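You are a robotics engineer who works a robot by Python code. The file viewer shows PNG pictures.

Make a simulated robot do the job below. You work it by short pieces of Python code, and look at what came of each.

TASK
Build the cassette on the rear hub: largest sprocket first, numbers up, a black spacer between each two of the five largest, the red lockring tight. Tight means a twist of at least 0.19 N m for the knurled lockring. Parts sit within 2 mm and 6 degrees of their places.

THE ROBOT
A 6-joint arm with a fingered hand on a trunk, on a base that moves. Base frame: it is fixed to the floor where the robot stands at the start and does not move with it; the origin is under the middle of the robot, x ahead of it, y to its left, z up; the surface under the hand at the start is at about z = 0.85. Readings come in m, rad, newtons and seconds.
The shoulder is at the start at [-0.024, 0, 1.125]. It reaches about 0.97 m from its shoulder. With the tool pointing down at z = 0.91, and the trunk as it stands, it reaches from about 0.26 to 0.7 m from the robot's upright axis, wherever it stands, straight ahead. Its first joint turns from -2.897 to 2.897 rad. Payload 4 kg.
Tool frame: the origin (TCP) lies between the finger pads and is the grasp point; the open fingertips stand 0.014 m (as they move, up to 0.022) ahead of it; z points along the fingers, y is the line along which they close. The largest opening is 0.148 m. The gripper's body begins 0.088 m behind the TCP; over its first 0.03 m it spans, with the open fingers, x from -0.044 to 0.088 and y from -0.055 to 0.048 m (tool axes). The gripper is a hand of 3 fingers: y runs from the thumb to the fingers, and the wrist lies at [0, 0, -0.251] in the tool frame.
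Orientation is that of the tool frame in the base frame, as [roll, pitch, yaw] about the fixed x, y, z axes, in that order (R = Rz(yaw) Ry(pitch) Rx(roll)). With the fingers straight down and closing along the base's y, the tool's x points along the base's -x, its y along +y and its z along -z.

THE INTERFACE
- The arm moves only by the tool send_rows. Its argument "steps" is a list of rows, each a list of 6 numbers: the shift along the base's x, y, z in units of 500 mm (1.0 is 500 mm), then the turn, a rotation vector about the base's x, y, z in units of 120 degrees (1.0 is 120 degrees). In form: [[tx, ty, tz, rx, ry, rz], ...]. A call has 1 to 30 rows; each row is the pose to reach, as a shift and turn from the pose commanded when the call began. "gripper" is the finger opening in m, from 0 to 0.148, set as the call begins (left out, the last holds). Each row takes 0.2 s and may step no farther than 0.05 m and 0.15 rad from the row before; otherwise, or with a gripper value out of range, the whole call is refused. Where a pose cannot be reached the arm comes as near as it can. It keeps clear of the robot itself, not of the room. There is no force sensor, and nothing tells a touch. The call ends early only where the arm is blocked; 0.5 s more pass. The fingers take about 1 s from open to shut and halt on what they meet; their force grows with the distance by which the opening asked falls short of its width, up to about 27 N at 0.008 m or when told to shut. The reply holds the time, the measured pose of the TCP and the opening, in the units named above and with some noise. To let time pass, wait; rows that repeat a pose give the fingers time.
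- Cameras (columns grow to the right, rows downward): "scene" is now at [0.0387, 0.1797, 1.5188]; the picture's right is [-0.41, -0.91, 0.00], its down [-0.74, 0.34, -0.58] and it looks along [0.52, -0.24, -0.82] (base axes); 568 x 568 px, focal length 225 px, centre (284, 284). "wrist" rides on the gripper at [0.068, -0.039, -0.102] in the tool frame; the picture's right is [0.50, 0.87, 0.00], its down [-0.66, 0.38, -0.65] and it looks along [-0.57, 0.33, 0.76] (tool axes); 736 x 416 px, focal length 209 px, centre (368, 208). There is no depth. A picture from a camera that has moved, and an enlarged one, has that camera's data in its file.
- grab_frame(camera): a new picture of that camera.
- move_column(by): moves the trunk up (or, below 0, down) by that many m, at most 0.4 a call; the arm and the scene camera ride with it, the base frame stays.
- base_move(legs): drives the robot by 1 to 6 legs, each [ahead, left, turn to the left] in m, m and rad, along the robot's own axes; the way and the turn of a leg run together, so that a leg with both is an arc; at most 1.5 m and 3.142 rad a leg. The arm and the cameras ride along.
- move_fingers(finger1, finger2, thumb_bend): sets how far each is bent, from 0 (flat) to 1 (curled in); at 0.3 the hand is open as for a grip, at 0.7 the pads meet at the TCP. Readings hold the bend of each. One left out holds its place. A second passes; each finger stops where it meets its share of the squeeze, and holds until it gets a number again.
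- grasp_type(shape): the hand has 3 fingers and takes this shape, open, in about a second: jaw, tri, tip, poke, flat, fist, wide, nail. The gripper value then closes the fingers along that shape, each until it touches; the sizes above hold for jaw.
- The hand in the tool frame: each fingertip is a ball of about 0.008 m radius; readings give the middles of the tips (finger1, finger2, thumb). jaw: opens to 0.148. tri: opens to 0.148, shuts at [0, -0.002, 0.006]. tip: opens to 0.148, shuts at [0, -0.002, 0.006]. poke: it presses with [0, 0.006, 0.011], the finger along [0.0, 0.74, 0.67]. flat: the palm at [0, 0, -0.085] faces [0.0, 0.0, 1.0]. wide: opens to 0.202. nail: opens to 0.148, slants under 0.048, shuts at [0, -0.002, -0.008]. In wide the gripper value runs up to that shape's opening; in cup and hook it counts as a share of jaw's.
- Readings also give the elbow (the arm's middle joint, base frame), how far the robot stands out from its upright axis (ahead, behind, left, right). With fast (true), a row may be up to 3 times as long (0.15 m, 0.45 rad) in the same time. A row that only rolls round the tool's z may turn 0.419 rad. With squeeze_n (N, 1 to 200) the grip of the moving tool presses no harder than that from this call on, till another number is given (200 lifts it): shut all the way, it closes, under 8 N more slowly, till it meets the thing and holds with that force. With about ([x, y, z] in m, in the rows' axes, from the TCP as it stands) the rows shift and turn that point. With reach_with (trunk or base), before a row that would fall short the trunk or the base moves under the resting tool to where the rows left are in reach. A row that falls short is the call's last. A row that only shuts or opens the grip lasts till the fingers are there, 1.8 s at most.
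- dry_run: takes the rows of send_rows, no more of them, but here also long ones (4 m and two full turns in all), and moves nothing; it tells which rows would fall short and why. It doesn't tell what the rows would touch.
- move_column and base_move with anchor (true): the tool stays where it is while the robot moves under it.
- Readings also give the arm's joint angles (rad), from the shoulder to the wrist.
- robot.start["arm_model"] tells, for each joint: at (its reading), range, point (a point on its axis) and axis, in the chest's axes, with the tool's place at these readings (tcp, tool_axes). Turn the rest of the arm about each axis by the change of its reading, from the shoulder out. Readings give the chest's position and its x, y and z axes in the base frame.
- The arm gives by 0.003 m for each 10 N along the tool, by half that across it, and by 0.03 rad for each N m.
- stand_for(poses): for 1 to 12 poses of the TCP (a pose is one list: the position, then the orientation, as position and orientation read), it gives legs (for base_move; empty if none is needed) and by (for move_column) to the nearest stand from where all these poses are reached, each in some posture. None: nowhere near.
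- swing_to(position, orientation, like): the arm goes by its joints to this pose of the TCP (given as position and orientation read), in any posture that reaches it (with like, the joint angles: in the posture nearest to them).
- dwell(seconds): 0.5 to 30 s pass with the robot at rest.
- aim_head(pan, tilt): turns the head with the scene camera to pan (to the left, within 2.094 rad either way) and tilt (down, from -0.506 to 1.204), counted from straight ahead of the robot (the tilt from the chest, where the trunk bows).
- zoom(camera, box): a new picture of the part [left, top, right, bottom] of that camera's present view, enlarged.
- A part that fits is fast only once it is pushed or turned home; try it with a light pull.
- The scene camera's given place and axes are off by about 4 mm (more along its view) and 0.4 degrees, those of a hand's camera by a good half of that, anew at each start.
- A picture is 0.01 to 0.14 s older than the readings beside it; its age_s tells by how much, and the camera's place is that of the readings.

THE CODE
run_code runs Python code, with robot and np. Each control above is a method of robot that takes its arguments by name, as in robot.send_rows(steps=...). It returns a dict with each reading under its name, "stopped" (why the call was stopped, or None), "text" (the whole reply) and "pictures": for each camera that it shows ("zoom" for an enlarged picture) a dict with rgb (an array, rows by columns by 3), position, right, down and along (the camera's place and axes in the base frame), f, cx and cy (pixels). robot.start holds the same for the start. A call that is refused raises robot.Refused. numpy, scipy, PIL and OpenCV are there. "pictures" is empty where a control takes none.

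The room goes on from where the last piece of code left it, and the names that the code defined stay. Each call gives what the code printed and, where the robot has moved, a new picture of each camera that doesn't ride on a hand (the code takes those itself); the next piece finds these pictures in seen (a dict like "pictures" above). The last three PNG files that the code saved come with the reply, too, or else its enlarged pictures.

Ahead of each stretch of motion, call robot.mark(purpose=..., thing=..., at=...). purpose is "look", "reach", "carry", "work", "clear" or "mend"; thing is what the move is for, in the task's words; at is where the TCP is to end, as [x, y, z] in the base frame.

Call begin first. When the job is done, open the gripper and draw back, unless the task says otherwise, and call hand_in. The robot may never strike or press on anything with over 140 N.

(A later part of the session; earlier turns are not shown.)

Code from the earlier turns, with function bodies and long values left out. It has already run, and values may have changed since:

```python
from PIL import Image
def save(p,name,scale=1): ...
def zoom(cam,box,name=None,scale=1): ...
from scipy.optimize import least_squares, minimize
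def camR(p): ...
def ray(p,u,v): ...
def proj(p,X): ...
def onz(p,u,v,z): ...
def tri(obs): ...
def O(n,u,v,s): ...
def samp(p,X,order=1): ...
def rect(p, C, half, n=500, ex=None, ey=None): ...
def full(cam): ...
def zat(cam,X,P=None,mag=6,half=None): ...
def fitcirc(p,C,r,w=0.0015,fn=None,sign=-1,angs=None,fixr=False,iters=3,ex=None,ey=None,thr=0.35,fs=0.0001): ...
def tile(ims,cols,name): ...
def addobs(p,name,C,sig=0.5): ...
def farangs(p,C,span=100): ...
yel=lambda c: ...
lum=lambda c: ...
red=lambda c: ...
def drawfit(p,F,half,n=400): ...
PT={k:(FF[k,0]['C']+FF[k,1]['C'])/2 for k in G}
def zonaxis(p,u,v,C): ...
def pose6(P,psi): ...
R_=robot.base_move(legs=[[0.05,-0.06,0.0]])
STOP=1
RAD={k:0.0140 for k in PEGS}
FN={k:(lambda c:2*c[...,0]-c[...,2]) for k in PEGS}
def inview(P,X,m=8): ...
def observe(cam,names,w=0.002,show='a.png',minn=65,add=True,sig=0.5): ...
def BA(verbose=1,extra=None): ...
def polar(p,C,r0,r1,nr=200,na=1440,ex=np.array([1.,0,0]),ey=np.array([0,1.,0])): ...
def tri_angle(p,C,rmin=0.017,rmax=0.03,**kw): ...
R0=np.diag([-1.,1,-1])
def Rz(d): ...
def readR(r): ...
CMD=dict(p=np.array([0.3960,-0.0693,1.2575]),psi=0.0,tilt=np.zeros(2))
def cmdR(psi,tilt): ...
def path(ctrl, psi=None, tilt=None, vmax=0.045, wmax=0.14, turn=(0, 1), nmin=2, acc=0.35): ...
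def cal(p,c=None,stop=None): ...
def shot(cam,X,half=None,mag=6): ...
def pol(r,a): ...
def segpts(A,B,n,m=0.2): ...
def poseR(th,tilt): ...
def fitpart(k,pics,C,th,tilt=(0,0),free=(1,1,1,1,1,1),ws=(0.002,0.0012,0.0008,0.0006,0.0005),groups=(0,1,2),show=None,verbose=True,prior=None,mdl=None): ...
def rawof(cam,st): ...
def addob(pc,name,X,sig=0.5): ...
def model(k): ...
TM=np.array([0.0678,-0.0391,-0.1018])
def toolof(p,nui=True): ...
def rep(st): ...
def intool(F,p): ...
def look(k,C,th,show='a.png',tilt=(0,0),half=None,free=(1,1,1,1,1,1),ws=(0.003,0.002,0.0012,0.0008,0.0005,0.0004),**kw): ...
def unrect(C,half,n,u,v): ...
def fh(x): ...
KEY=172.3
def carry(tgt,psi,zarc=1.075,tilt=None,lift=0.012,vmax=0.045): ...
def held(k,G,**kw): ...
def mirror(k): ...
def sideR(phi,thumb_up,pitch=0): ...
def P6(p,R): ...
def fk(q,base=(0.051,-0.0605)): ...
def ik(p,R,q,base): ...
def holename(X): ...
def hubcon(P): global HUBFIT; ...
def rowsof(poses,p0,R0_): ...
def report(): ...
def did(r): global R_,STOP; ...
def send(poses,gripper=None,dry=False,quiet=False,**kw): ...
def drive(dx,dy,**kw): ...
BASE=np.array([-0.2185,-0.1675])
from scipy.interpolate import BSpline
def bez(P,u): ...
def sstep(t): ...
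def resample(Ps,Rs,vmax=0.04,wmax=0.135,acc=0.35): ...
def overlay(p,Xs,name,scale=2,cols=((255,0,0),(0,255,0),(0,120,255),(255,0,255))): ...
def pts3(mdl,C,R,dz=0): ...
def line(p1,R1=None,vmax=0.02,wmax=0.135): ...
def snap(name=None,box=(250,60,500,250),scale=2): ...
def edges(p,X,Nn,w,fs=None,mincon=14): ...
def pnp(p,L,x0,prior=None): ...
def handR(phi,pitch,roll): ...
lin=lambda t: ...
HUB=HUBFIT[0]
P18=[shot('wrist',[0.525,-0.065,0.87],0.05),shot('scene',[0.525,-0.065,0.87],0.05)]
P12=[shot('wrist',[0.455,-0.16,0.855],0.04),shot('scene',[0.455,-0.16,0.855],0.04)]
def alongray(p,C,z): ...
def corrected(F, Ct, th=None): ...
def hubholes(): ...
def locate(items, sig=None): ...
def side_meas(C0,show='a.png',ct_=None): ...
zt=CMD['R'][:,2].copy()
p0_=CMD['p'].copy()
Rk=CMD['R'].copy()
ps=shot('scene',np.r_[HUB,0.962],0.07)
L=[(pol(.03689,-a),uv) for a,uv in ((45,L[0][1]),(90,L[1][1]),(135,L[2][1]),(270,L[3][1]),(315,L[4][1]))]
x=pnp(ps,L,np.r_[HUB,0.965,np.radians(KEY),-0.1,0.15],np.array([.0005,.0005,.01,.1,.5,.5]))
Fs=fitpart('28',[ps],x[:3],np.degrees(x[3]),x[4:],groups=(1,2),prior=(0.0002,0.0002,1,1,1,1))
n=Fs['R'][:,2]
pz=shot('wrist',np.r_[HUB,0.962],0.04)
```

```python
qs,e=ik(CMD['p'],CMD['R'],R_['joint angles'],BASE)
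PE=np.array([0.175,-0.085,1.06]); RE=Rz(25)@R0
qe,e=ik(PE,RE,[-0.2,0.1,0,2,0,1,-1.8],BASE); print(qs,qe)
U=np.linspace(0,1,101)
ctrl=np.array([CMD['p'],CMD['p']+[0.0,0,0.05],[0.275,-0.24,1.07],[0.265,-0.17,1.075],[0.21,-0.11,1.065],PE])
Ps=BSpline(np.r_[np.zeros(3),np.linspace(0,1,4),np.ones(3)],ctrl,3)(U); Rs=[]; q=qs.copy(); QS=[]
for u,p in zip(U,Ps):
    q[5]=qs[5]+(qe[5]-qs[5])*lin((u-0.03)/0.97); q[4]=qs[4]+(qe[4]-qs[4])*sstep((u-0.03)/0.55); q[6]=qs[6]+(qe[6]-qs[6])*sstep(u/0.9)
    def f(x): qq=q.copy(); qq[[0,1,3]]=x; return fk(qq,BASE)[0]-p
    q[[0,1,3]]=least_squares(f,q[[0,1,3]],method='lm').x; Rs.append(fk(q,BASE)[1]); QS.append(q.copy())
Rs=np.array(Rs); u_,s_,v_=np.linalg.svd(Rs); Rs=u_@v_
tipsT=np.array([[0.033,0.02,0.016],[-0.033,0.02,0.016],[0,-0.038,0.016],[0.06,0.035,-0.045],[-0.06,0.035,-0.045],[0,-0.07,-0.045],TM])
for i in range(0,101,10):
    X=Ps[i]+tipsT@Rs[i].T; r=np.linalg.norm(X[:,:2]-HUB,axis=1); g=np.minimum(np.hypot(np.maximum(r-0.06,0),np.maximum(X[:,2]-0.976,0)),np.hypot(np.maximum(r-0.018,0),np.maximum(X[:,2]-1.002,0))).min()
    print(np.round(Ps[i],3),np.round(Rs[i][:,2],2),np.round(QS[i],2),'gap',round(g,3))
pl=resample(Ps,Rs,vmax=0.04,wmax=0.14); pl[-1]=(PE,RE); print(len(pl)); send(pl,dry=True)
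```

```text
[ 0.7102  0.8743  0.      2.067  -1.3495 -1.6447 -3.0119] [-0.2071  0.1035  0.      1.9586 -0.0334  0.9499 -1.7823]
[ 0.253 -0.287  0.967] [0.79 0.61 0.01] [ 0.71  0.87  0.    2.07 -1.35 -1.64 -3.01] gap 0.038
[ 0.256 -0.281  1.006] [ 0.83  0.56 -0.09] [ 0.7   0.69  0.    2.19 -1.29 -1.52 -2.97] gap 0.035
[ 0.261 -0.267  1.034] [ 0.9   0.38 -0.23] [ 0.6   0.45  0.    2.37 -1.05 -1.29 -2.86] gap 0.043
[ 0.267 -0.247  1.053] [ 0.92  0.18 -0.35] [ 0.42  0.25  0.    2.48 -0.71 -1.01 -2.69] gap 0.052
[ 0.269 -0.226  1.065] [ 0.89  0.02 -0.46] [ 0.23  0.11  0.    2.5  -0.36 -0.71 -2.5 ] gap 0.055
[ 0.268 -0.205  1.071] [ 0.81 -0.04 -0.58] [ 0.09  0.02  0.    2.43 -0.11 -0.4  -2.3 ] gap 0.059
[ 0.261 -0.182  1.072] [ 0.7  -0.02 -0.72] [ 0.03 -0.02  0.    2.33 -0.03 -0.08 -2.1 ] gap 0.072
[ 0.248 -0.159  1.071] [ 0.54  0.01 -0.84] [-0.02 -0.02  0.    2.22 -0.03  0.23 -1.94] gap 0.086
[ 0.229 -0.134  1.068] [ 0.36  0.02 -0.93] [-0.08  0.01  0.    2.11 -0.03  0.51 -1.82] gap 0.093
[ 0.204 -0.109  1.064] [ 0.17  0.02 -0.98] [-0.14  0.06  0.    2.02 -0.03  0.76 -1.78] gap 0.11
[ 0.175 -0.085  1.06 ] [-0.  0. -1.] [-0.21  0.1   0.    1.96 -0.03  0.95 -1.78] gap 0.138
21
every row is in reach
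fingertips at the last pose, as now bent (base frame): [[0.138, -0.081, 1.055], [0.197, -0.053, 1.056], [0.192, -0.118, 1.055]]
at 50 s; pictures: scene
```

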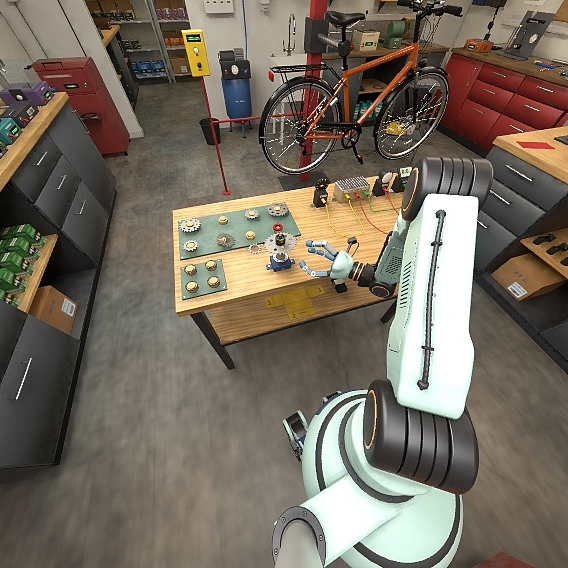

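```python
robot.mark(purpose='reach',thing='first black spacer',at=[float(PT['spB'][0]),float(PT['spB'][1]),0.877])
send(pl); CMD['psi']=25.0; CMD['tilt']=np.zeros(2)
assert not R_['stopped'] and abs(R_['joint angles'][4])<0.3
drive(0.2688,0.1084)
BASE=np.array(R_['robot x, y, heading'][:2])
observe('wrist',['spA','spB','spC','spD','s1','s2','s3','s4','m2','14','28','12','21'],0.003,None,minn=70); observe('scene',['28','24','21','16','14','12','spA','spB','spC','spD','s1','s2','s3','s4','m1','m2'],0.001,None)
BA(1,hubcon); hubcon(PT); HUB=HUBFIT[0]; ZTOP=PT['rim'][2]; rep(STOP); print(HUB,ZTOP,PT['spB'])
pw=shot('wrist',PT['spB'],0.03); ps=shot('scene',PT['spB'],0.03)
tile([rect(p,PT['spB']-[0,0,0.0028],0.026,700) for p in (pw,ps)],2,'a.png'); save(full('wrist'),'b.png',2)
```

```text
stop 23 t 55.1 cmd [ 0.175 -0.085  1.06 ] -90.0 read-cmd mm [0.9 0.4 2. ] mrad [ 1.4 -1.6 -3.7] w 0.0607 q [-0.213, 0.105, 0.0, 1.951, -0.031, 0.956, -1.782] chest [-0.2731, -0.1672, 1.1286]
  tips [[0.0331, 0.0196, 0.0061], [-0.0323, 0.0189, 0.0052], [0.0003, -0.0382, 0.0054]] [0.54, 0.54, 0.53]
base [0.0482, -0.0598, -0.01] cam [0.0893 0.116  1.5188] turn 0.000894027693618682
stop 24 t 57.6 cmd [0.4442 0.0195 1.06  ] 25.05 read-cmd mm [ 0.6 -0.8  1.7] mrad [ 2.3 -1.1 -2.6] w 0.0607 q [-0.213, 0.105, 0.0, 1.951, -0.03, 0.955, -1.784] chest [-0.0046, -0.0626, 1.129]
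  tips [[0.0331, 0.0196, 0.0061], [-0.0323, 0.0189, 0.0052], [0.0003, -0.0382, 0.0054]] [0.54, 0.54, 0.53]
wrist spA [ 0.25 -0.17] 13.93 0.11 108 
wrist spB [ 0.09 -0.31] 13.9 0.09 101 
wrist spC [ 0.11 -0.19] 13.93 0.12 107 
wrist spD [ 0.07 -0.27] 13.88 0.07 109 
wrist s1 [ 0.29 -0.24] 2.87 0.05 120 
wrist s2 [ 0.21 -0.36] 2.9 0.04 120 
wrist s3 [ 0.24 -0.18] 2.88 0.04 120 
wrist s4 [ 0.16 -0.22] 2.87 0.06 120 
wrist m2 [ 0.41 -0.25] 2.89 0.04 119 
wrist 14 [ 0.42 -0.23] 13.81 0.08 103 
wrist 28 [ 0.46 -0.55] 13.94 0.08 100 
wrist 21 [ 0.89 -0.2 ] 13.73 0.1 59 REJ
scene 28 [-0.63 -1.03] 13.26 0.29 42 REJ
scene 24 [ 0.07 -0.05] 13.87 0.14 88 
scene 21 [ 0.01 -0.5 ] 14.33 0.2 43 REJ
scene 16 [ 0.1 -0.1] 13.76 0.17 45 REJ
scene 14 [ 0.02 -0.02] 13.81 0.11 109 
scene 12 [ 0.2 -0.2] 13.93 0.31 56 REJ
scene spA [0.02 0.05] 13.92 0.1 110 
scene spB [ 0.05 -0.04] 13.91 0.12 106 
scene spC [-0.12  0.08] 13.93 0.12 107 
scene spD [-0.02 -0.01] 13.91 0.11 107 
scene s1 [0.07 0.02] 2.95 0.09 112 
scene s2 [ 0.07 -0.04] 2.97 0.07 114 
scene s3 [-0.05  0.01] 2.91 0.06 118 
scene s4 [-0.1   0.08] 2.86 0.06 120 
scene m1 [-0.02 -0.04] 2.91 0.15 98 
scene m2 [-0.01  0.01] 2.95 0.11 108 
scene [-0.77  0.59  0.45  5.67  7.   -4.49] sd [0.53 0.53 0.57 0.59 0.63 0.56]
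wrist [-0.05  2.12 -1.36  1.54  1.47 -0.5 ] sd [0.23 0.36 0.4  1.01 0.82 0.84]
rms px 0.13219562036101795 cost 22.99356494003408 266
('wrist', 3) [-0.14  0.04 -0.16  0.02  0.18 -0.19]
('wrist', 5) [ 0.43  0.59 -0.8  -0.78 -0.58 -1.7 ]
('wrist', 6) [-0.4  -0.21  0.46 -1.01 -0.08 -0.39]
('wrist', 11) [ 0.13  0.02 -0.25  0.92  0.26  0.62]
('wrist', 12) [-0.06 -0.   -0.07  0.07 -0.15 -0.01]
('wrist', 18) [-0.19 -0.11  0.08  0.48 -1.13  0.19]
('wrist', 19) [ 0.26  0.05 -0.1   0.01  1.47  0.76]
('wrist', 24) [ 0.04  0.09  0.3   0.41  0.79 -0.04]
24 cam [0.4457 0.0187 1.0614] -read mm [ 0.9  0.  -0.3] mrad [ 1.  -0.6 -0.1]
24 adj [0.4457 0.019  1.0612] -read mm [ 0.9  0.3 -0.5] mrad [1.  0.1 0.4]
[ 0.3394 -0.2206] 0.9931634438000347 [0.4292 0.0242 0.8786]
at 58 s; pictures: scene, a.png, b.png
```

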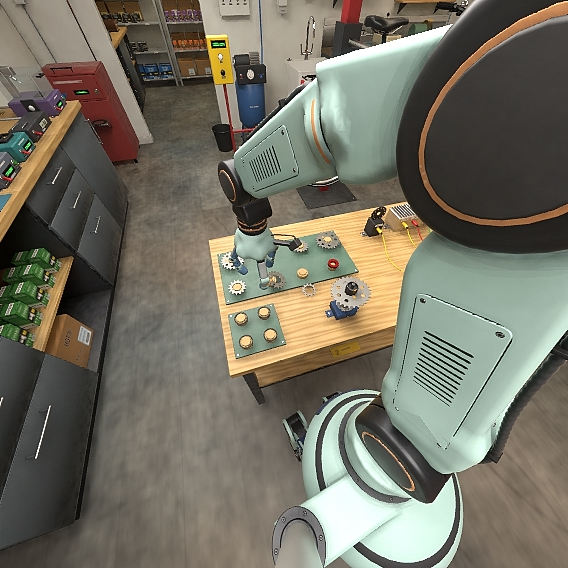

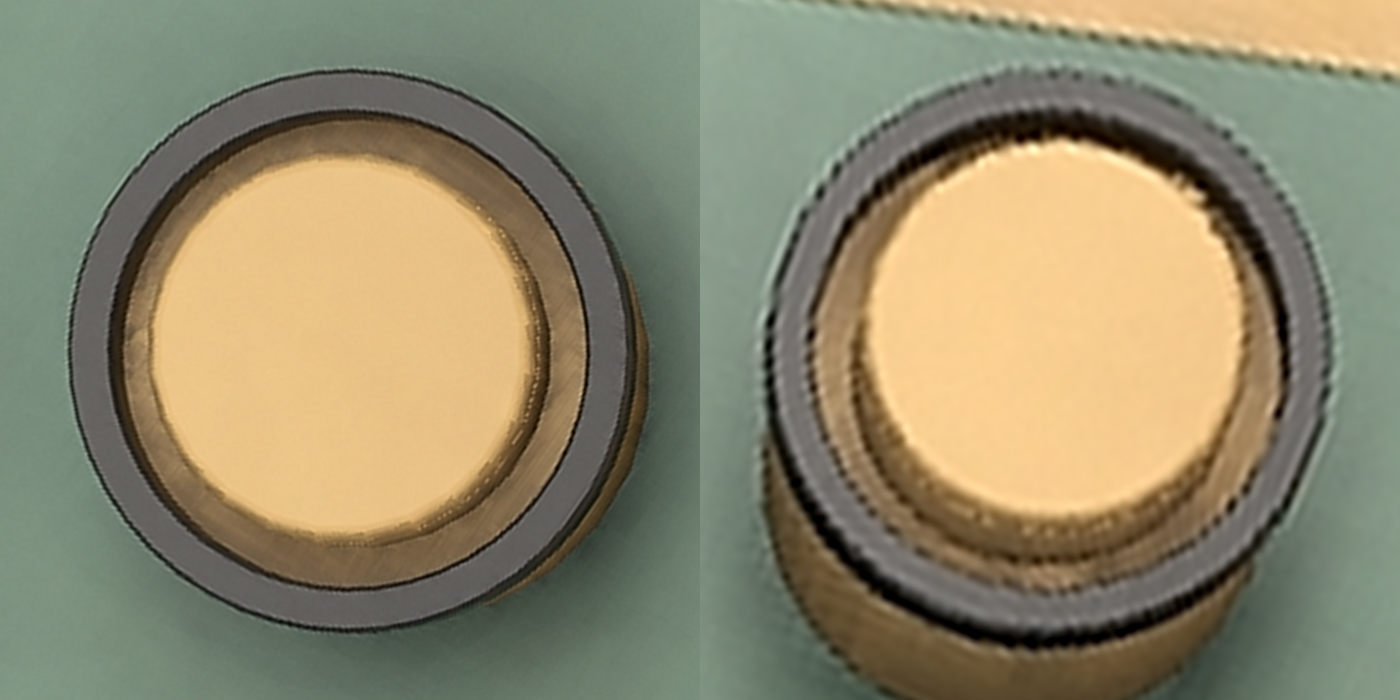

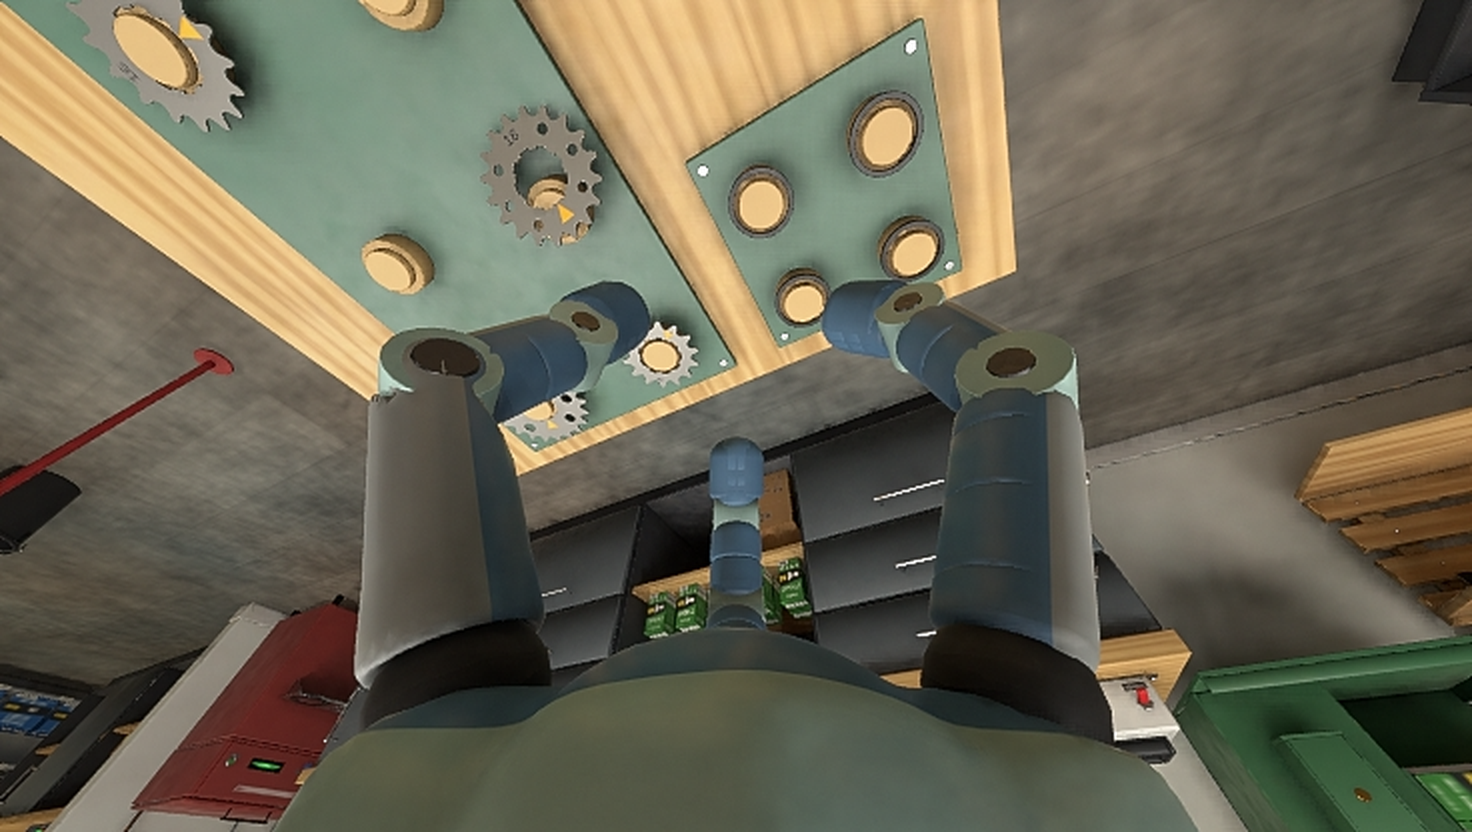

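```python
SPS=['spB','spA','spD','spC']; SPC={}
for k in SPS:
    pw=shot('wrist',PT[k],0.025); ps=shot('scene',PT[k],0.025); C=PT[k]-[0,0,0.0028]; obs=[]
    for p in (pw,ps):
        d_=C-p['position']; a0=np.arctan2(d_[1],d_[0])
        Fi=fitcirc(p,C,0.0176,0.0008,fn=red,sign=0,angs=a0+np.pi+np.radians(np.linspace(-75,75,60)))
        Fo=fitcirc(p,C,0.0208,0.0008,fn=lambda c:c[...,1],sign=1,angs=a0+np.radians(np.linspace(-85,85,60)))
        print(k,p['cam'],'in',np.round(Fi['C']*1000,2),round(Fi['r']*1000,2),Fi['n'],'out',np.round(Fo['C']*1000,2),round(Fo['r']*1000,2),Fo['n'])
    SPC[k]=C
pw=shot('wrist',[0.525,-0.065,0.87],0.05); ps=shot('scene',[0.455,-0.16,0.855],0.04)
P18.append(pw); P12.append(ps)
tile([rect(cal(p),[0.525,-0.065,0.87],0.055,500) for p in P18]+[rect(cal(p),[0.453,-0.157,0.8535],0.035,500) for p in P12],3,'a.png')
```

```text
spB wrist in [429.13  24.2  875.83] 17.55 52 out [429.17  24.24 875.83] 20.9 60
spB scene in [429.12  24.25 875.83] 17.44 47 out [429.13  24.25 875.83] 20.98 59
spA wrist in [439.56  98.46 875.83] 17.55 59 out [439.59  98.49 875.83] 20.9 39
spA scene in [439.71  98.55 875.83] 17.59 48 out [439.52  98.57 875.83] 21.01 53
spD wrist in [349.98  35.6  875.82] 17.81 58 out [349.99  35.32 875.82] 20.93 60
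spD scene in [349.99  35.33 875.82] 17.53 58 out [349.86  35.38 875.82] 21.02 59
spC wrist in [360.32 109.57 875.84] 17.5 60 out [360.33 109.54 875.84] 20.97 52
spC scene in [360.44 109.59 875.84] 17.57 58 out [360.33 109.59 875.84] 20.98 56
at 58 s; pictures: a.png
```

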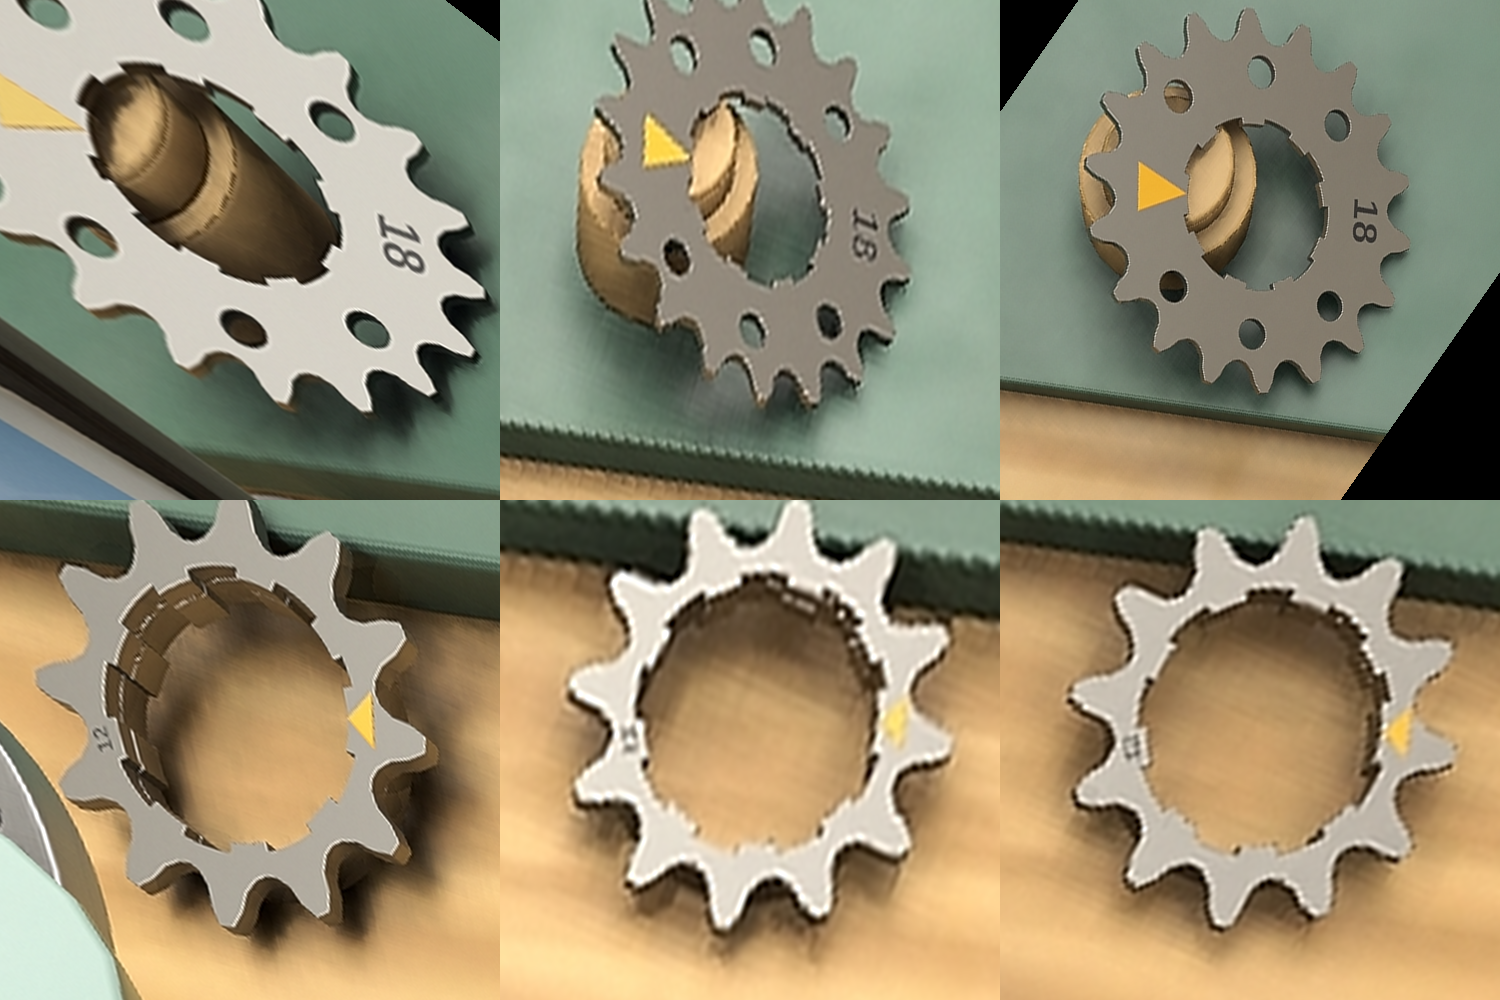

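```python
SP_RO,SP_RI=0.02095,0.01755
OFF=np.array([0.001,0.0,0.0005])
tgt=np.array([0.42915,0.0242,0.880])-OFF
send(path([tgt+[0,0,0.07],tgt+[0,0,0.03],tgt],psi=25,vmax=0.04),gripper=0.054)
def ringlook(C,tilt=(0,0),show='a.png',free=(1,1,1,0,1,1),ws=(0.0015,0.001,0.0007,0.0005,0.0004),prior=None):
    pw=shot('wrist',C,0.026)
    F=fitpart('sp',[pw],C,0,tilt,free=free,ws=ws,show=show,prior=prior); c,a,n=intool(F,pw)
    print('  in tool: c mm',np.round(c*1000,2),'tilt',np.round(n,2)); F.update(pw=pw,ct=c,Rt=toolof(pw)[1].T@F['R']); return F
F=ringlook([0.42915,0.0242,0.8758],free=(1,1,1,0,0,0))
save(F['pw'],'b.png',2)
```

```text
stop 25 t 59.3 cmd [0.4281 0.0242 0.8795] 25.0 read-cmd mm [1.8 1.3 2.3] mrad [ 2.3 -1.1 -1.7] w 0.053 q [-0.222, 0.417, 0.0, 2.138, -0.058, 0.456, -1.74] chest [-0.0045, -0.0632, 1.1301]
  tips [[0.0302, 0.0165, 0.0066], [-0.0301, 0.0166, 0.0067], [0.0002, -0.0356, 0.0059]] [0.55, 0.55, 0.56]
sp C [429.29  24.16 875.05] th 0.0 tilt deg [0. 0.] sd [0.01 0.02 0.03 0.   0.   0.  ]
    [(0, 82, 120, 0.006, 0.035), (1, 76, 120, 0.01, 0.029)]
  in tool: c mm [ 1.17 -0.2   4.71] tilt [-0.05  0.16]
at 59 s; pictures: scene, a.png, b.png
```

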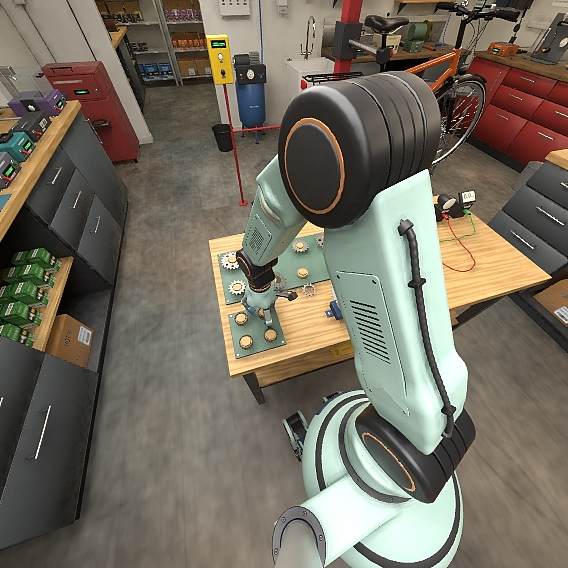

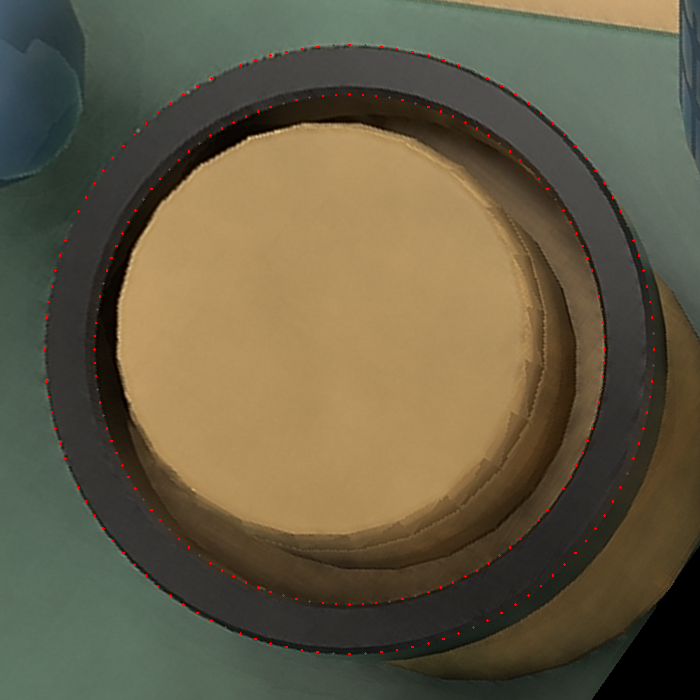

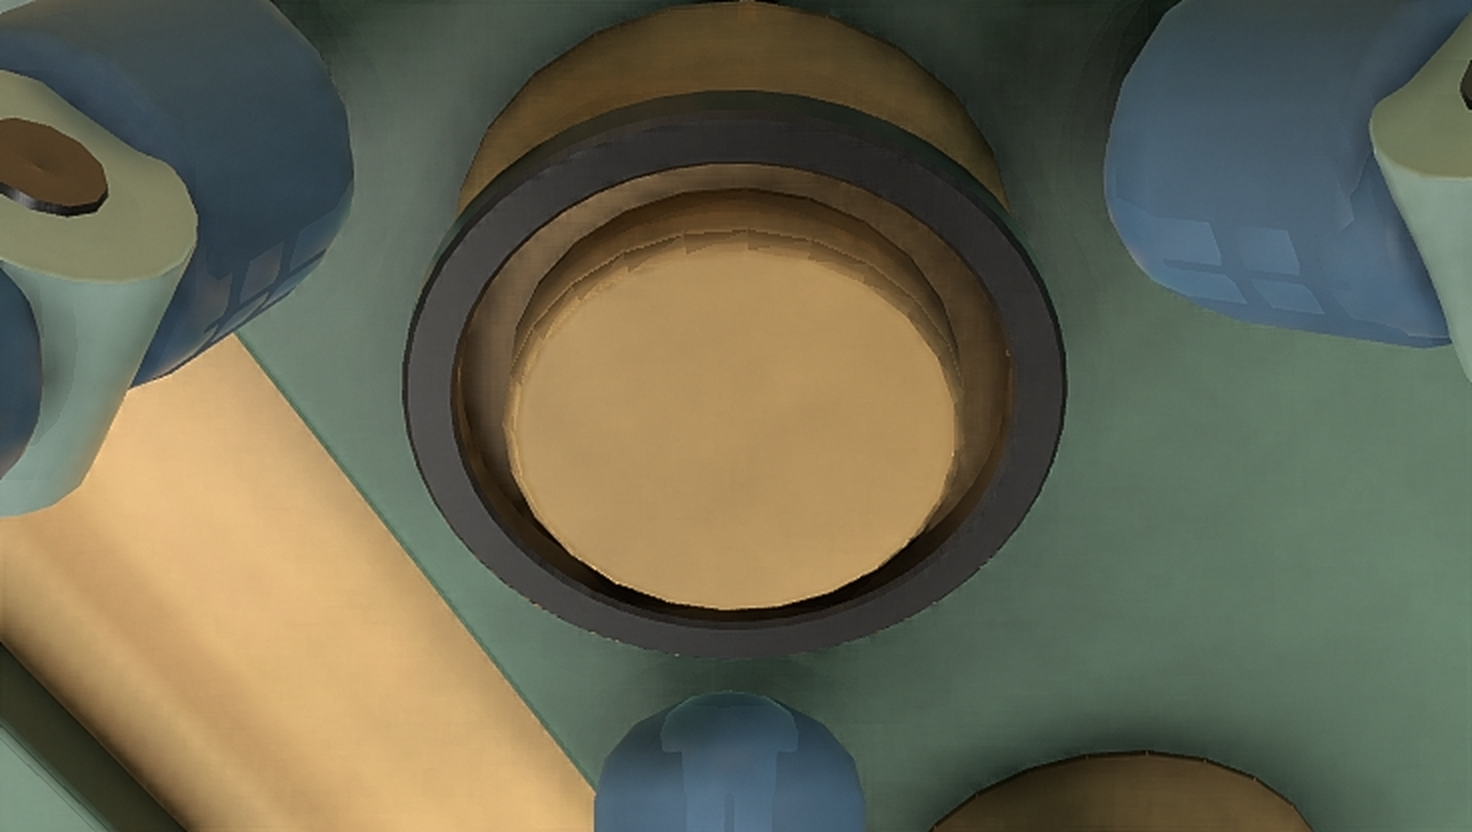

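```python
def centre_close(F,zt,squeeze,rows=2):
    dl=CMD['R']@(F['ct']-np.array([0,0,zt])); p=CMD['p']+dl; print('shift',np.round(dl*1000,2))
    send([(p,CMD['psi'],CMD['tilt'])]*rows,gripper=0.0,squeeze_n=squeeze)
def up(dzs,**kw):
    p=CMD['p'].copy(); return send([(p+[0,0,dz],CMD['psi'],CMD['tilt']) for dz in dzs],**kw)
def heldring(G,**kw):
    P=full('wrist');P['cam']='wrist';P=cal(P); t,R=toolof(P); C=t+R@G['ct']; n=(R@G['Rt'])[:,2]
    return ringlook(C,tilt=(-n[1],n[0]),**kw)
centre_close(F,0.0043,7)
G=ringlook([0.42915,0.0242,0.8752],free=(1,1,1,0,0,0),show=None)
robot.mark(purpose='carry',thing='first black spacer onto the hub',at=[float(HUB[0]),float(HUB[1]),0.975])
up([0.002,0.004,0.005])
G2=heldring(G); save(G2['pw'],'b.png',2)
```

```text
shift [-0.97 -0.68 -0.41]
stop 26 t 60.2 cmd [0.4272 0.0235 0.8791] 25.0 read-cmd mm [0.7 0.4 1.1] mrad [ 2.3 -1.1 -1.7] w 0.0323 q [-0.22, 0.414, 0.0, 2.145, -0.058, 0.452, -1.742] chest [-0.0046, -0.0633, 1.1301]
  tips [[0.0234, 0.0136, 0.0067], [-0.0234, 0.014, 0.0068], [-0.0003, -0.0258, 0.0072]] [0.59, 0.59, 0.62]
sp C [428.03  25.56 876.45] th 0.0 tilt deg [0. 0.] sd [0.01 0.02 0.03 0.   0.   0.  ]
    [(0, 88, 120, 0.014, 0.032), (1, 63, 120, 0.022, 0.046)]
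  in tool: c mm [-0.15  1.39  5.1 ] tilt [-0.03  0.18]
stop 27 t 61.0 cmd [0.4272 0.0235 0.8841] 25.0 read-cmd mm [2.2 0.1 1.6] mrad [ 3.1 -3.  -1.7] w 0.0367 q [-0.218, 0.405, 0.0, 2.142, -0.056, 0.464, -1.745] chest [-0.0047, -0.0632, 1.1301]
  tips [[0.0232, 0.0127, 0.0065], [-0.0231, 0.0131, 0.0059], [0.0003, -0.025, 0.0059]] [0.6, 0.6, 0.6]
sp C [429.05  24.09 881.79] th 0.0 tilt deg [ 0.35 -0.09] sd [0.02 0.03 0.04 0.   0.95 1.05]
    [(0, 92, 120, -0.004, 0.032), (1, 63, 120, -0.004, 0.023)]
  in tool: c mm [-0.23  1.27  3.88] tilt [ 0.09 -0.15]
at 61 s; pictures: scene, a.png, b.png
```

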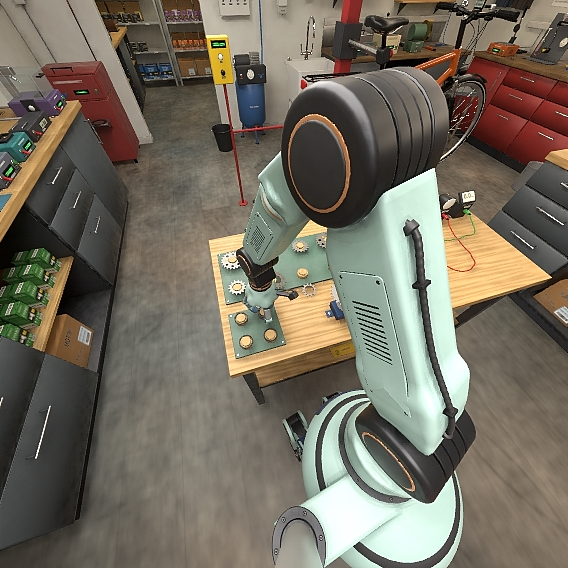

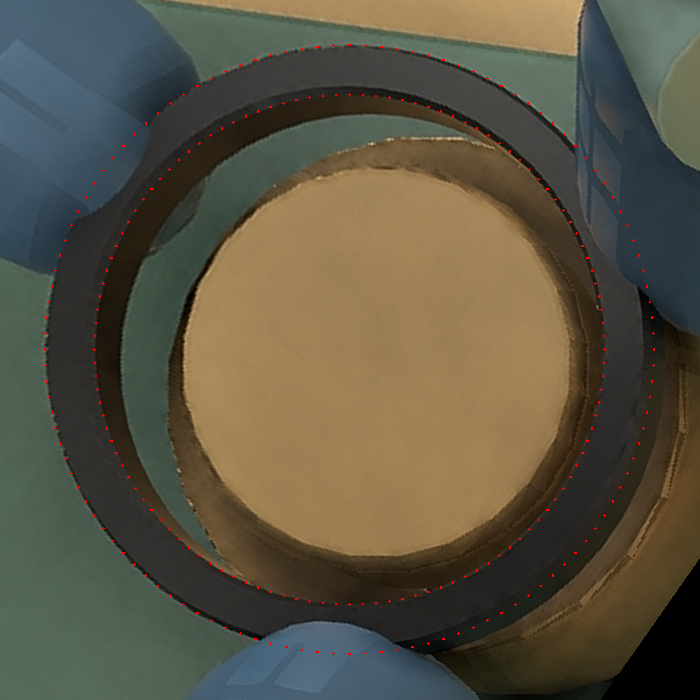

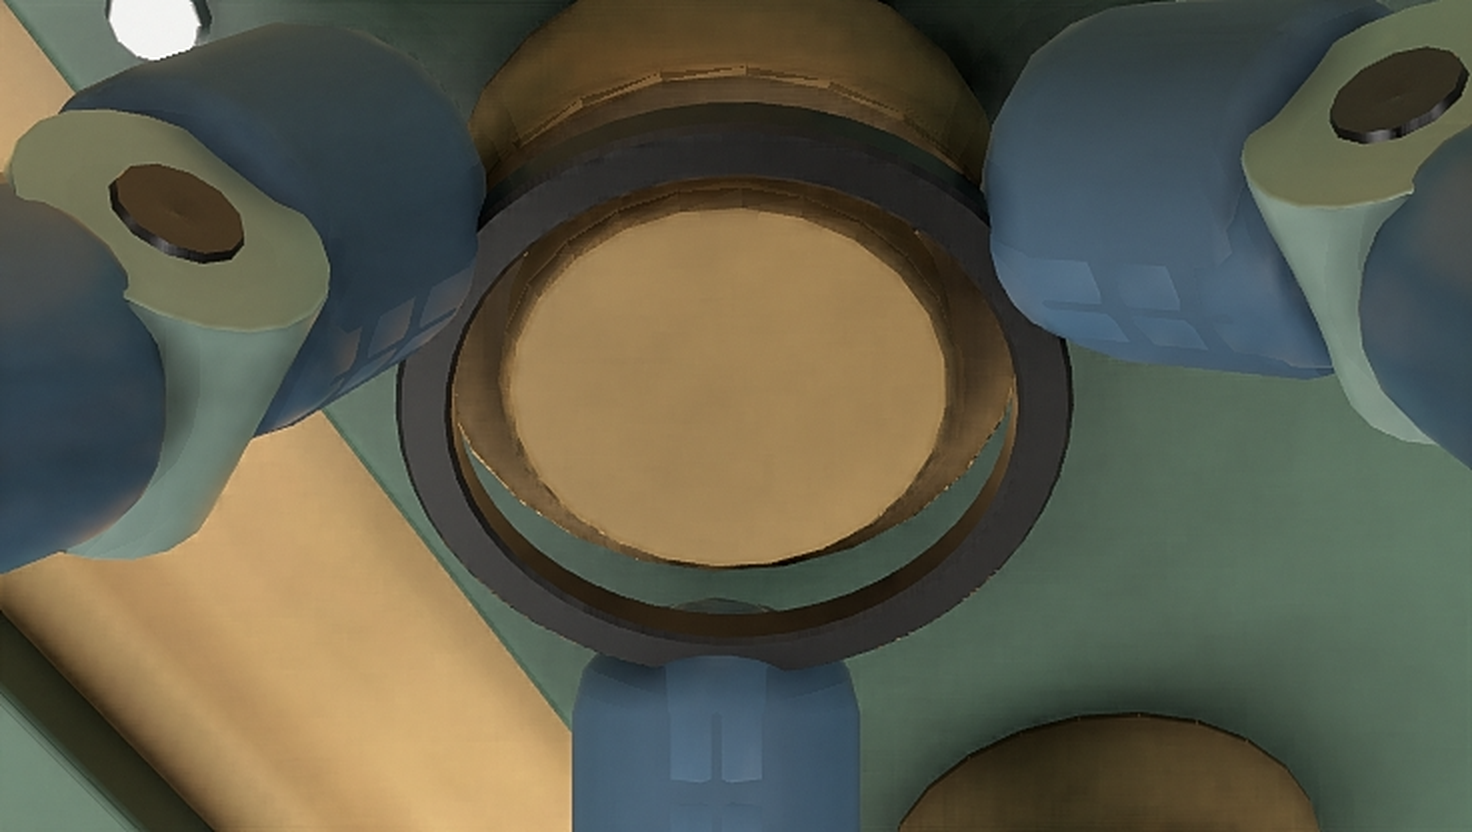

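```python
up([0.003,0.008,0.013,0.015])
G3=heldring(G2,show=None); print('moved in hand mm',np.round((G3['ct']-G2['ct'])*1000,2))
```

```text
stop 28 t 62.1 cmd [0.4272 0.0235 0.8991] 25.0 read-cmd mm [2.  0.4 1.4] mrad [ 3.1 -3.  -1.7] w 0.0367 q [-0.218, 0.37, 0.0, 2.142, -0.052, 0.501, -1.749] chest [-0.0047, -0.0632, 1.1301]
  tips [[0.0232, 0.0127, 0.0065], [-0.0231, 0.0131, 0.0059], [0.0003, -0.025, 0.0059]] [0.6, 0.6, 0.6]
sp C [428.27  24.47 896.74] th 0.0 tilt deg [-0.08 -0.03] sd [0.02 0.02 0.04 0.   0.85 0.88]
    [(0, 107, 120, 0.008, 0.018), (1, 62, 120, 0.017, 0.024)]
  in tool: c mm [-0.42  1.44  4.05] tilt [-0.08  0.24]
moved in hand mm [-0.19  0.17  0.17]
at 62 s; pictures: scene, 554_zoom.png
```

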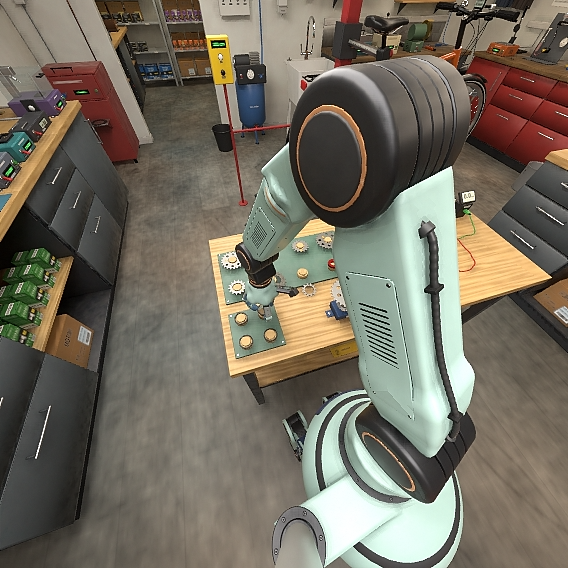

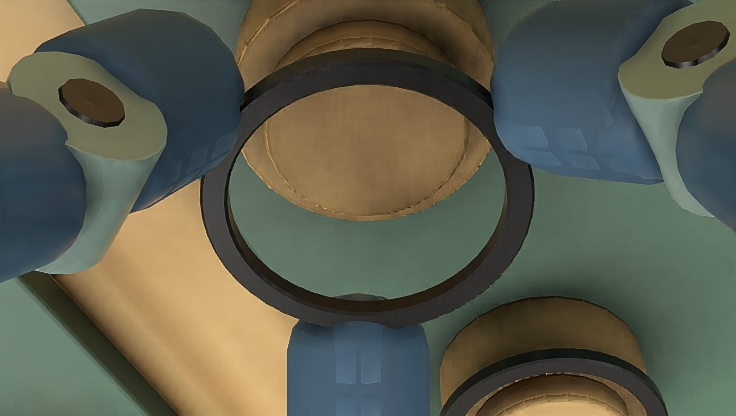

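```python
def hubtarget(G,psi,ztop,off=(0.001,0.0003,0.001),tilt=None):
    R=cmdR(psi,CMD['tilt'] if tilt is None else tilt); return np.r_[HUB,ztop]-R@G['ct']-np.array(off)
tgt=hubtarget(G3,25,1.016)
pl=path([CMD['p']+[0,0,0.07],[0.41,-0.03,1.05],[0.36,-0.17,1.06],tgt+[0,0,0.03],tgt],vmax=0.04)
for p,a,t in pl: print(np.round(p,3),round(np.linalg.norm(p[:2]-HUB),3),end=' | ')
send(pl)
G4=heldring(G3,show=None); print('moved in hand mm',np.round((G4['ct']-G3['ct'])*1000,2))
pw=shot('wrist',np.r_[HUB,0.99],0.04); save(pw,'a.png',2); save(shot('scene',np.r_[HUB,0.99],0.06),'b.png',1.8)
```

```text
[0.427 0.023 0.914] 0.259 | [0.426 0.02  0.941] 0.256 | [0.422 0.009 0.976] 0.244 | [ 0.416 -0.011  1.007] 0.224 | [ 0.407 -0.038  1.03 ] 0.195 | [ 0.396 -0.07   1.045] 0.161 | [ 0.384 -0.104  1.053] 0.125 | [ 0.371 -0.138  1.056] 0.088 | [ 0.358 -0.173  1.055] 0.051 | [ 0.345 -0.206  1.047] 0.015 | [ 0.339 -0.221  1.03 ] 0.0 | [ 0.339 -0.222  1.019] 0.002 | stop 29 t 64.9 cmd [ 0.3387 -0.2224  1.0191] 25.0 read-cmd mm [ 1.1 -0.1  3. ] mrad [ 6.4  1.9 -1.7] w 0.0371 q [0.496, 0.005, 0.0, 2.243, 0.096, 0.78, -2.573] chest [-0.0047, -0.0632, 1.1301]
  tips [[0.0227, 0.0136, 0.0059], [-0.0232, 0.0138, 0.0053], [-0.0005, -0.0251, 0.005]] [0.6, 0.6, 0.6]
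sp C [ 338.32 -221.   1016.35] th 0.0 tilt deg [-0.31 -0.11] sd [0.02 0.03 0.05 0.   0.89 0.96]
    [(0, 90, 120, 0.011, 0.037), (1, 66, 120, 0.011, 0.024)]
  in tool: c mm [-0.21  1.8   3.92] tilt [-0.13  0.55]
moved in hand mm [ 0.21  0.36 -0.13]
at 65 s; pictures: scene, a.png, b.png
```

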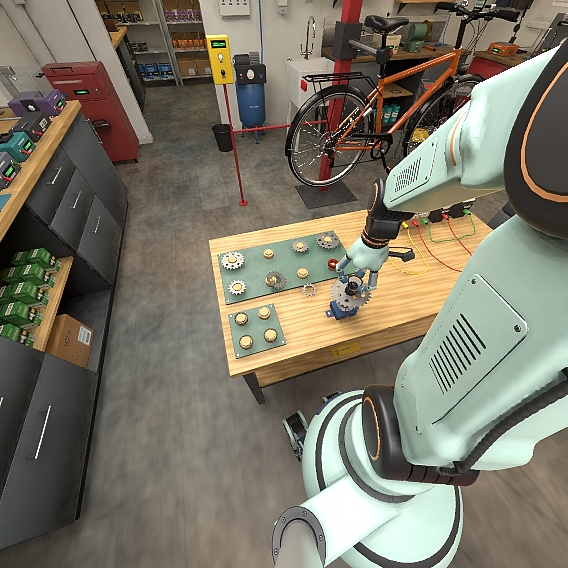

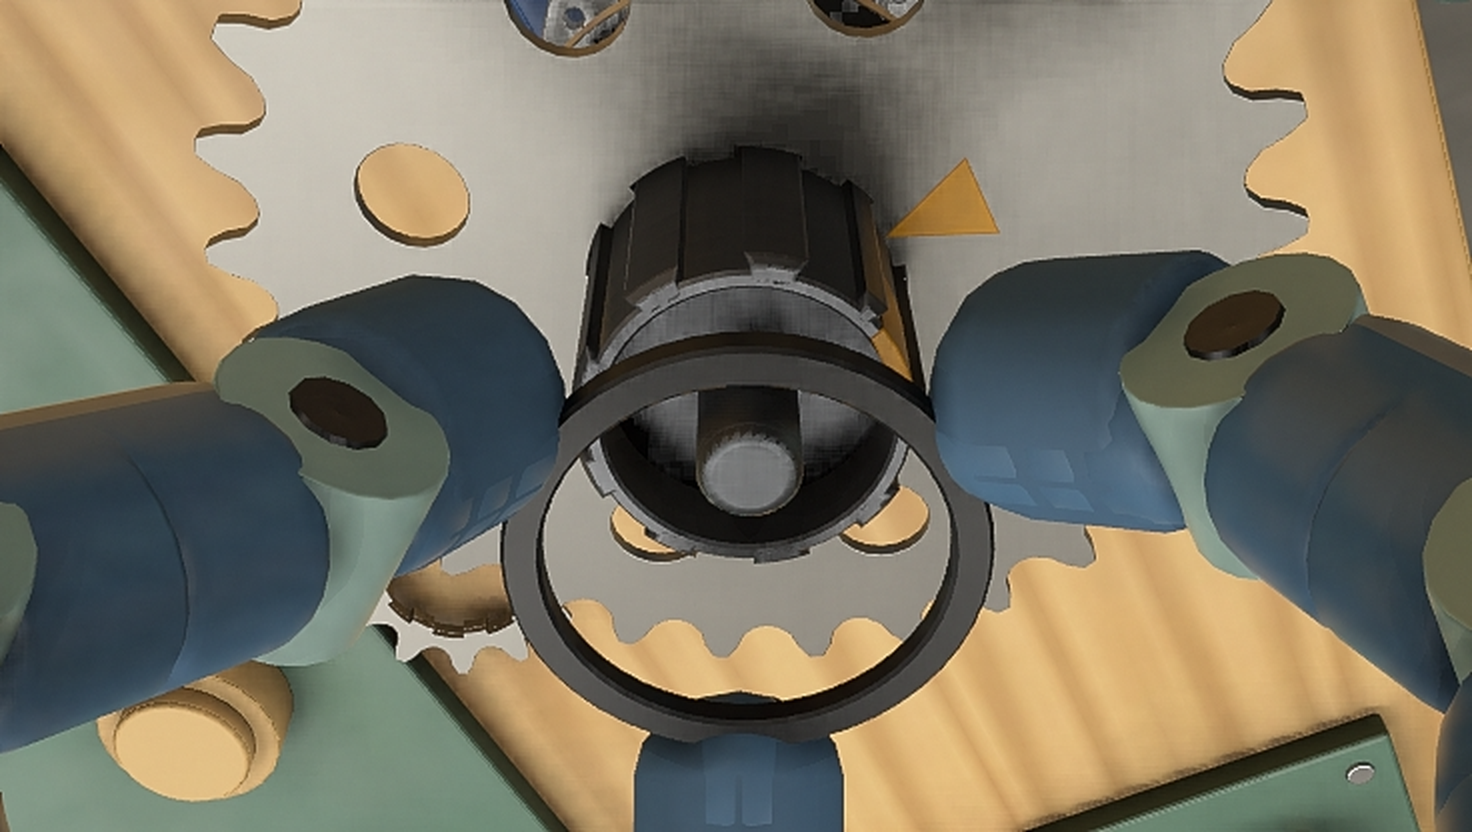

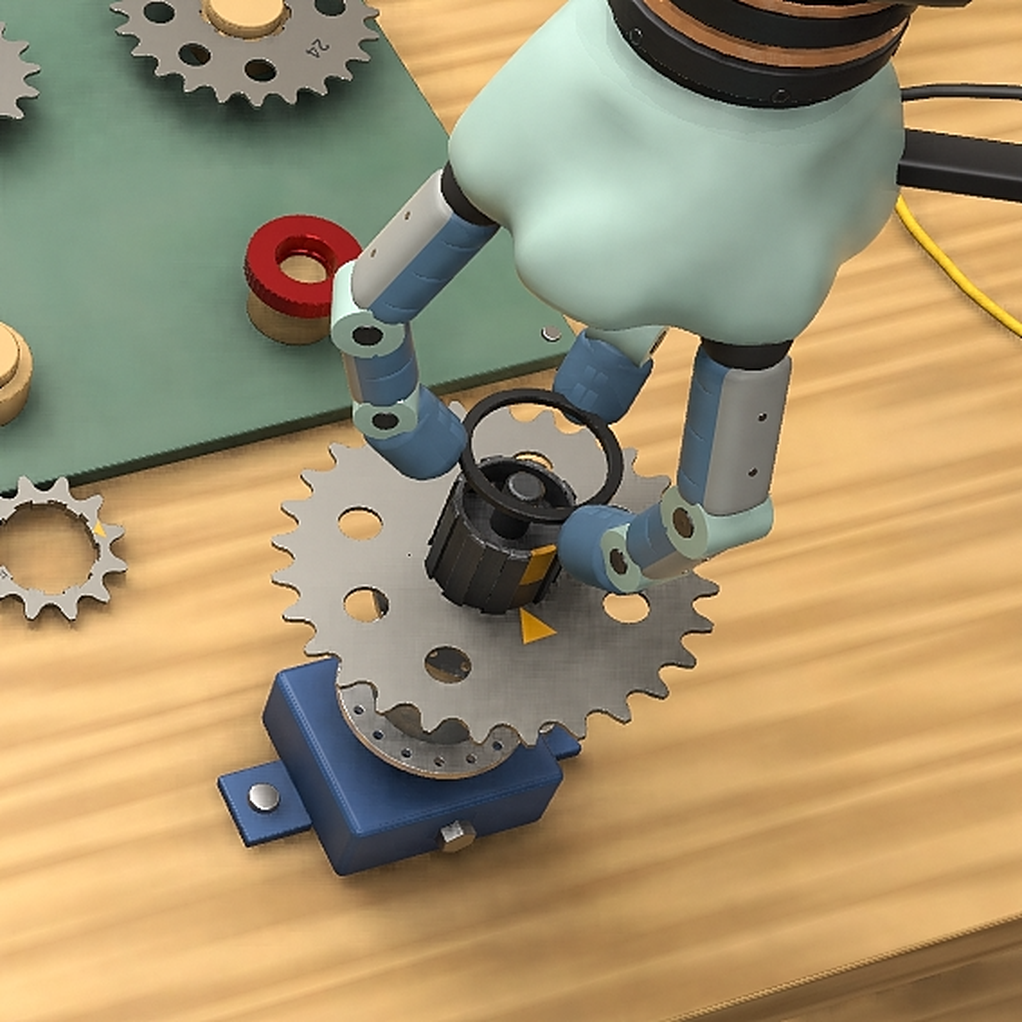

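```python
def lochub(extra=('12','28','16','s4','s2','m4','spD','spB','spC','18'),show=None,rimw=0.0012):
    items=[]; P=cal(dict(full('wrist'),cam='wrist')); ims=[]
    for k in extra:
        if not inview(P,PT[k],20): continue
        p=shot('wrist',PT[k],RAD[k]*1.5)
        try: F=fitcirc(p,PT[k],RAD[k],0.0025,fn=FN[k],sign=-1,iters=4)
        except Exception: continue
        if F['n']>=65 and abs(F['r']-RAD[k])<0.0004 and F['mad']<0.15: items.append((p,PT[k],proj(p,F['C'])[0],max(1.0,0.00012*p['f']/np.linalg.norm(PT[k]-p['position'])))); print(k,end=' ')
    p=shot('wrist',np.r_[HUB,ZTOP+0.003],0.02)
    for it in range(2):
        p=cal(p); it2=list(items)
        Fa=fitcirc(p,PT['axle'],0.0044,0.0013 if it==0 else 0.0006,fn=lum,sign=-1,iters=4,thr=0.2)
        if Fa['n']>70 and abs(Fa['r']-0.0044)<0.0004: it2.append((p,PT['axle'],proj(p,Fa['C'])[0],1.2))
        if it==1:
            Fr=fitcirc(p,PT['rim'],0.0145,0.0006,fn=lum,sign=1,iters=3,thr=0.2,fixr=True)
            if Fr['n']>35: it2.append((p,PT['rim'],proj(p,Fr['C'])[0],0.8))
            print('axle',round(Fa['r']*1000,2),Fa['n'],'rim',Fr['n'],round(Fr['mad'],2))
            ims=[drawfit(p,Fa,0.008,500),drawfit(p,Fr,0.02,500)]
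        if it2: locate(it2)
    if show: tile(ims,2,show)
    return cal(p)
def ringhub(G,show='a.png'):
    pw=cal(G['pw']); t,R=toolof(pw); C=t+R@G['ct']; n=(R@G['Rt'])[:,2]; ps=shot('scene',C,0.03)
    Fw=fitpart('sp',[pw],C,0,(-n[1],n[0]),free=(1,1,1,0,1,1),ws=(0.0007,0.0005,0.0004))
    Fs=fitpart('sp',[ps],Fw['C'],0,Fw['tilt'],free=(1,1,0,0,0,0),ws=(0.0015,0.001,0.0008),groups=(1,))
    X,e=tri([(pw,*proj(pw,Fw['C'])[0]),(ps,*proj(ps,Fs['C'])[0])])
    print('wrist off',np.round((Fw['C'][:2]-HUB)*1000,2),round(Fw['C'][2]*1000,2),'stereo off',np.round((X[:2]-HUB)*1000,2),round(X[2]*1000,2),e)
    if show:
        a=np.linspace(0,6.283,90); rim=np.c_[HUB[0]+0.0145*np.cos(a),HUB[1]+0.0145*np.sin(a),np.full(90,ZTOP)]
        u,v=proj(ps,C)[0]; im=overlay(ps,[pts3(model('sp'),X,Fw['R']),rim],None,scale=5)[int(v*5)-416:int(v*5)+416,int(u*5)-350:int(u*5)+350]
        Image.fromarray(np.concatenate([overlay(pw,[pts3(model('sp'),X,Fw['R']),rim],None,scale=2)[:,250:1250],im],1)).save(show)
    Fw['Cw']=Fw['C']; Fw['C']=X; return Fw
lochub(show='b.png'); Fr=ringhub(G4)
```

```text
12 s4 s2 m4 spD spB spC nui [-0.97  0.38  0.37 -1.48  0.1  -0.68] res [-0.1  0.5  0.2 -0.1  0.1 -0.3  0.3 -0.1  0.  -0.1  0.1  0.1 -0.1 -0.  -0.6  0.1]
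axle 4.39 89 rim 90 0.09
nui [-1.08  0.44  0.37 -1.3   0.35 -0.56] res [-0.1  0.5  0.2 -0.1  0.1 -0.2  0.3 -0.2  0.  -0.1  0.1  0.1 -0.1 -0.  -0.2 -0.2 -0.4  0.3]
sp C [ 339.58 -221.01 1016.46] th 0.0 tilt deg [-0.25 -0.15] sd [0.02 0.03 0.05 0.   0.89 0.95]
    [(0, 90, 120, 0.011, 0.035), (1, 67, 120, 0.012, 0.024)]
sp C [ 339.55 -221.   1016.46] th 0.0 tilt deg [-0.25 -0.15] sd [0.03 0.03 0.   0.   0.   0.  ]
    [(1, 81, 120, 0.018, 0.079)]
wrist off [ 0.13 -0.36] 1016.46 stereo off [ 0.12 -0.36] 1016.45 [np.float64(0.01), np.float64(0.01)]
at 65 s; pictures: b.png, a.png
```

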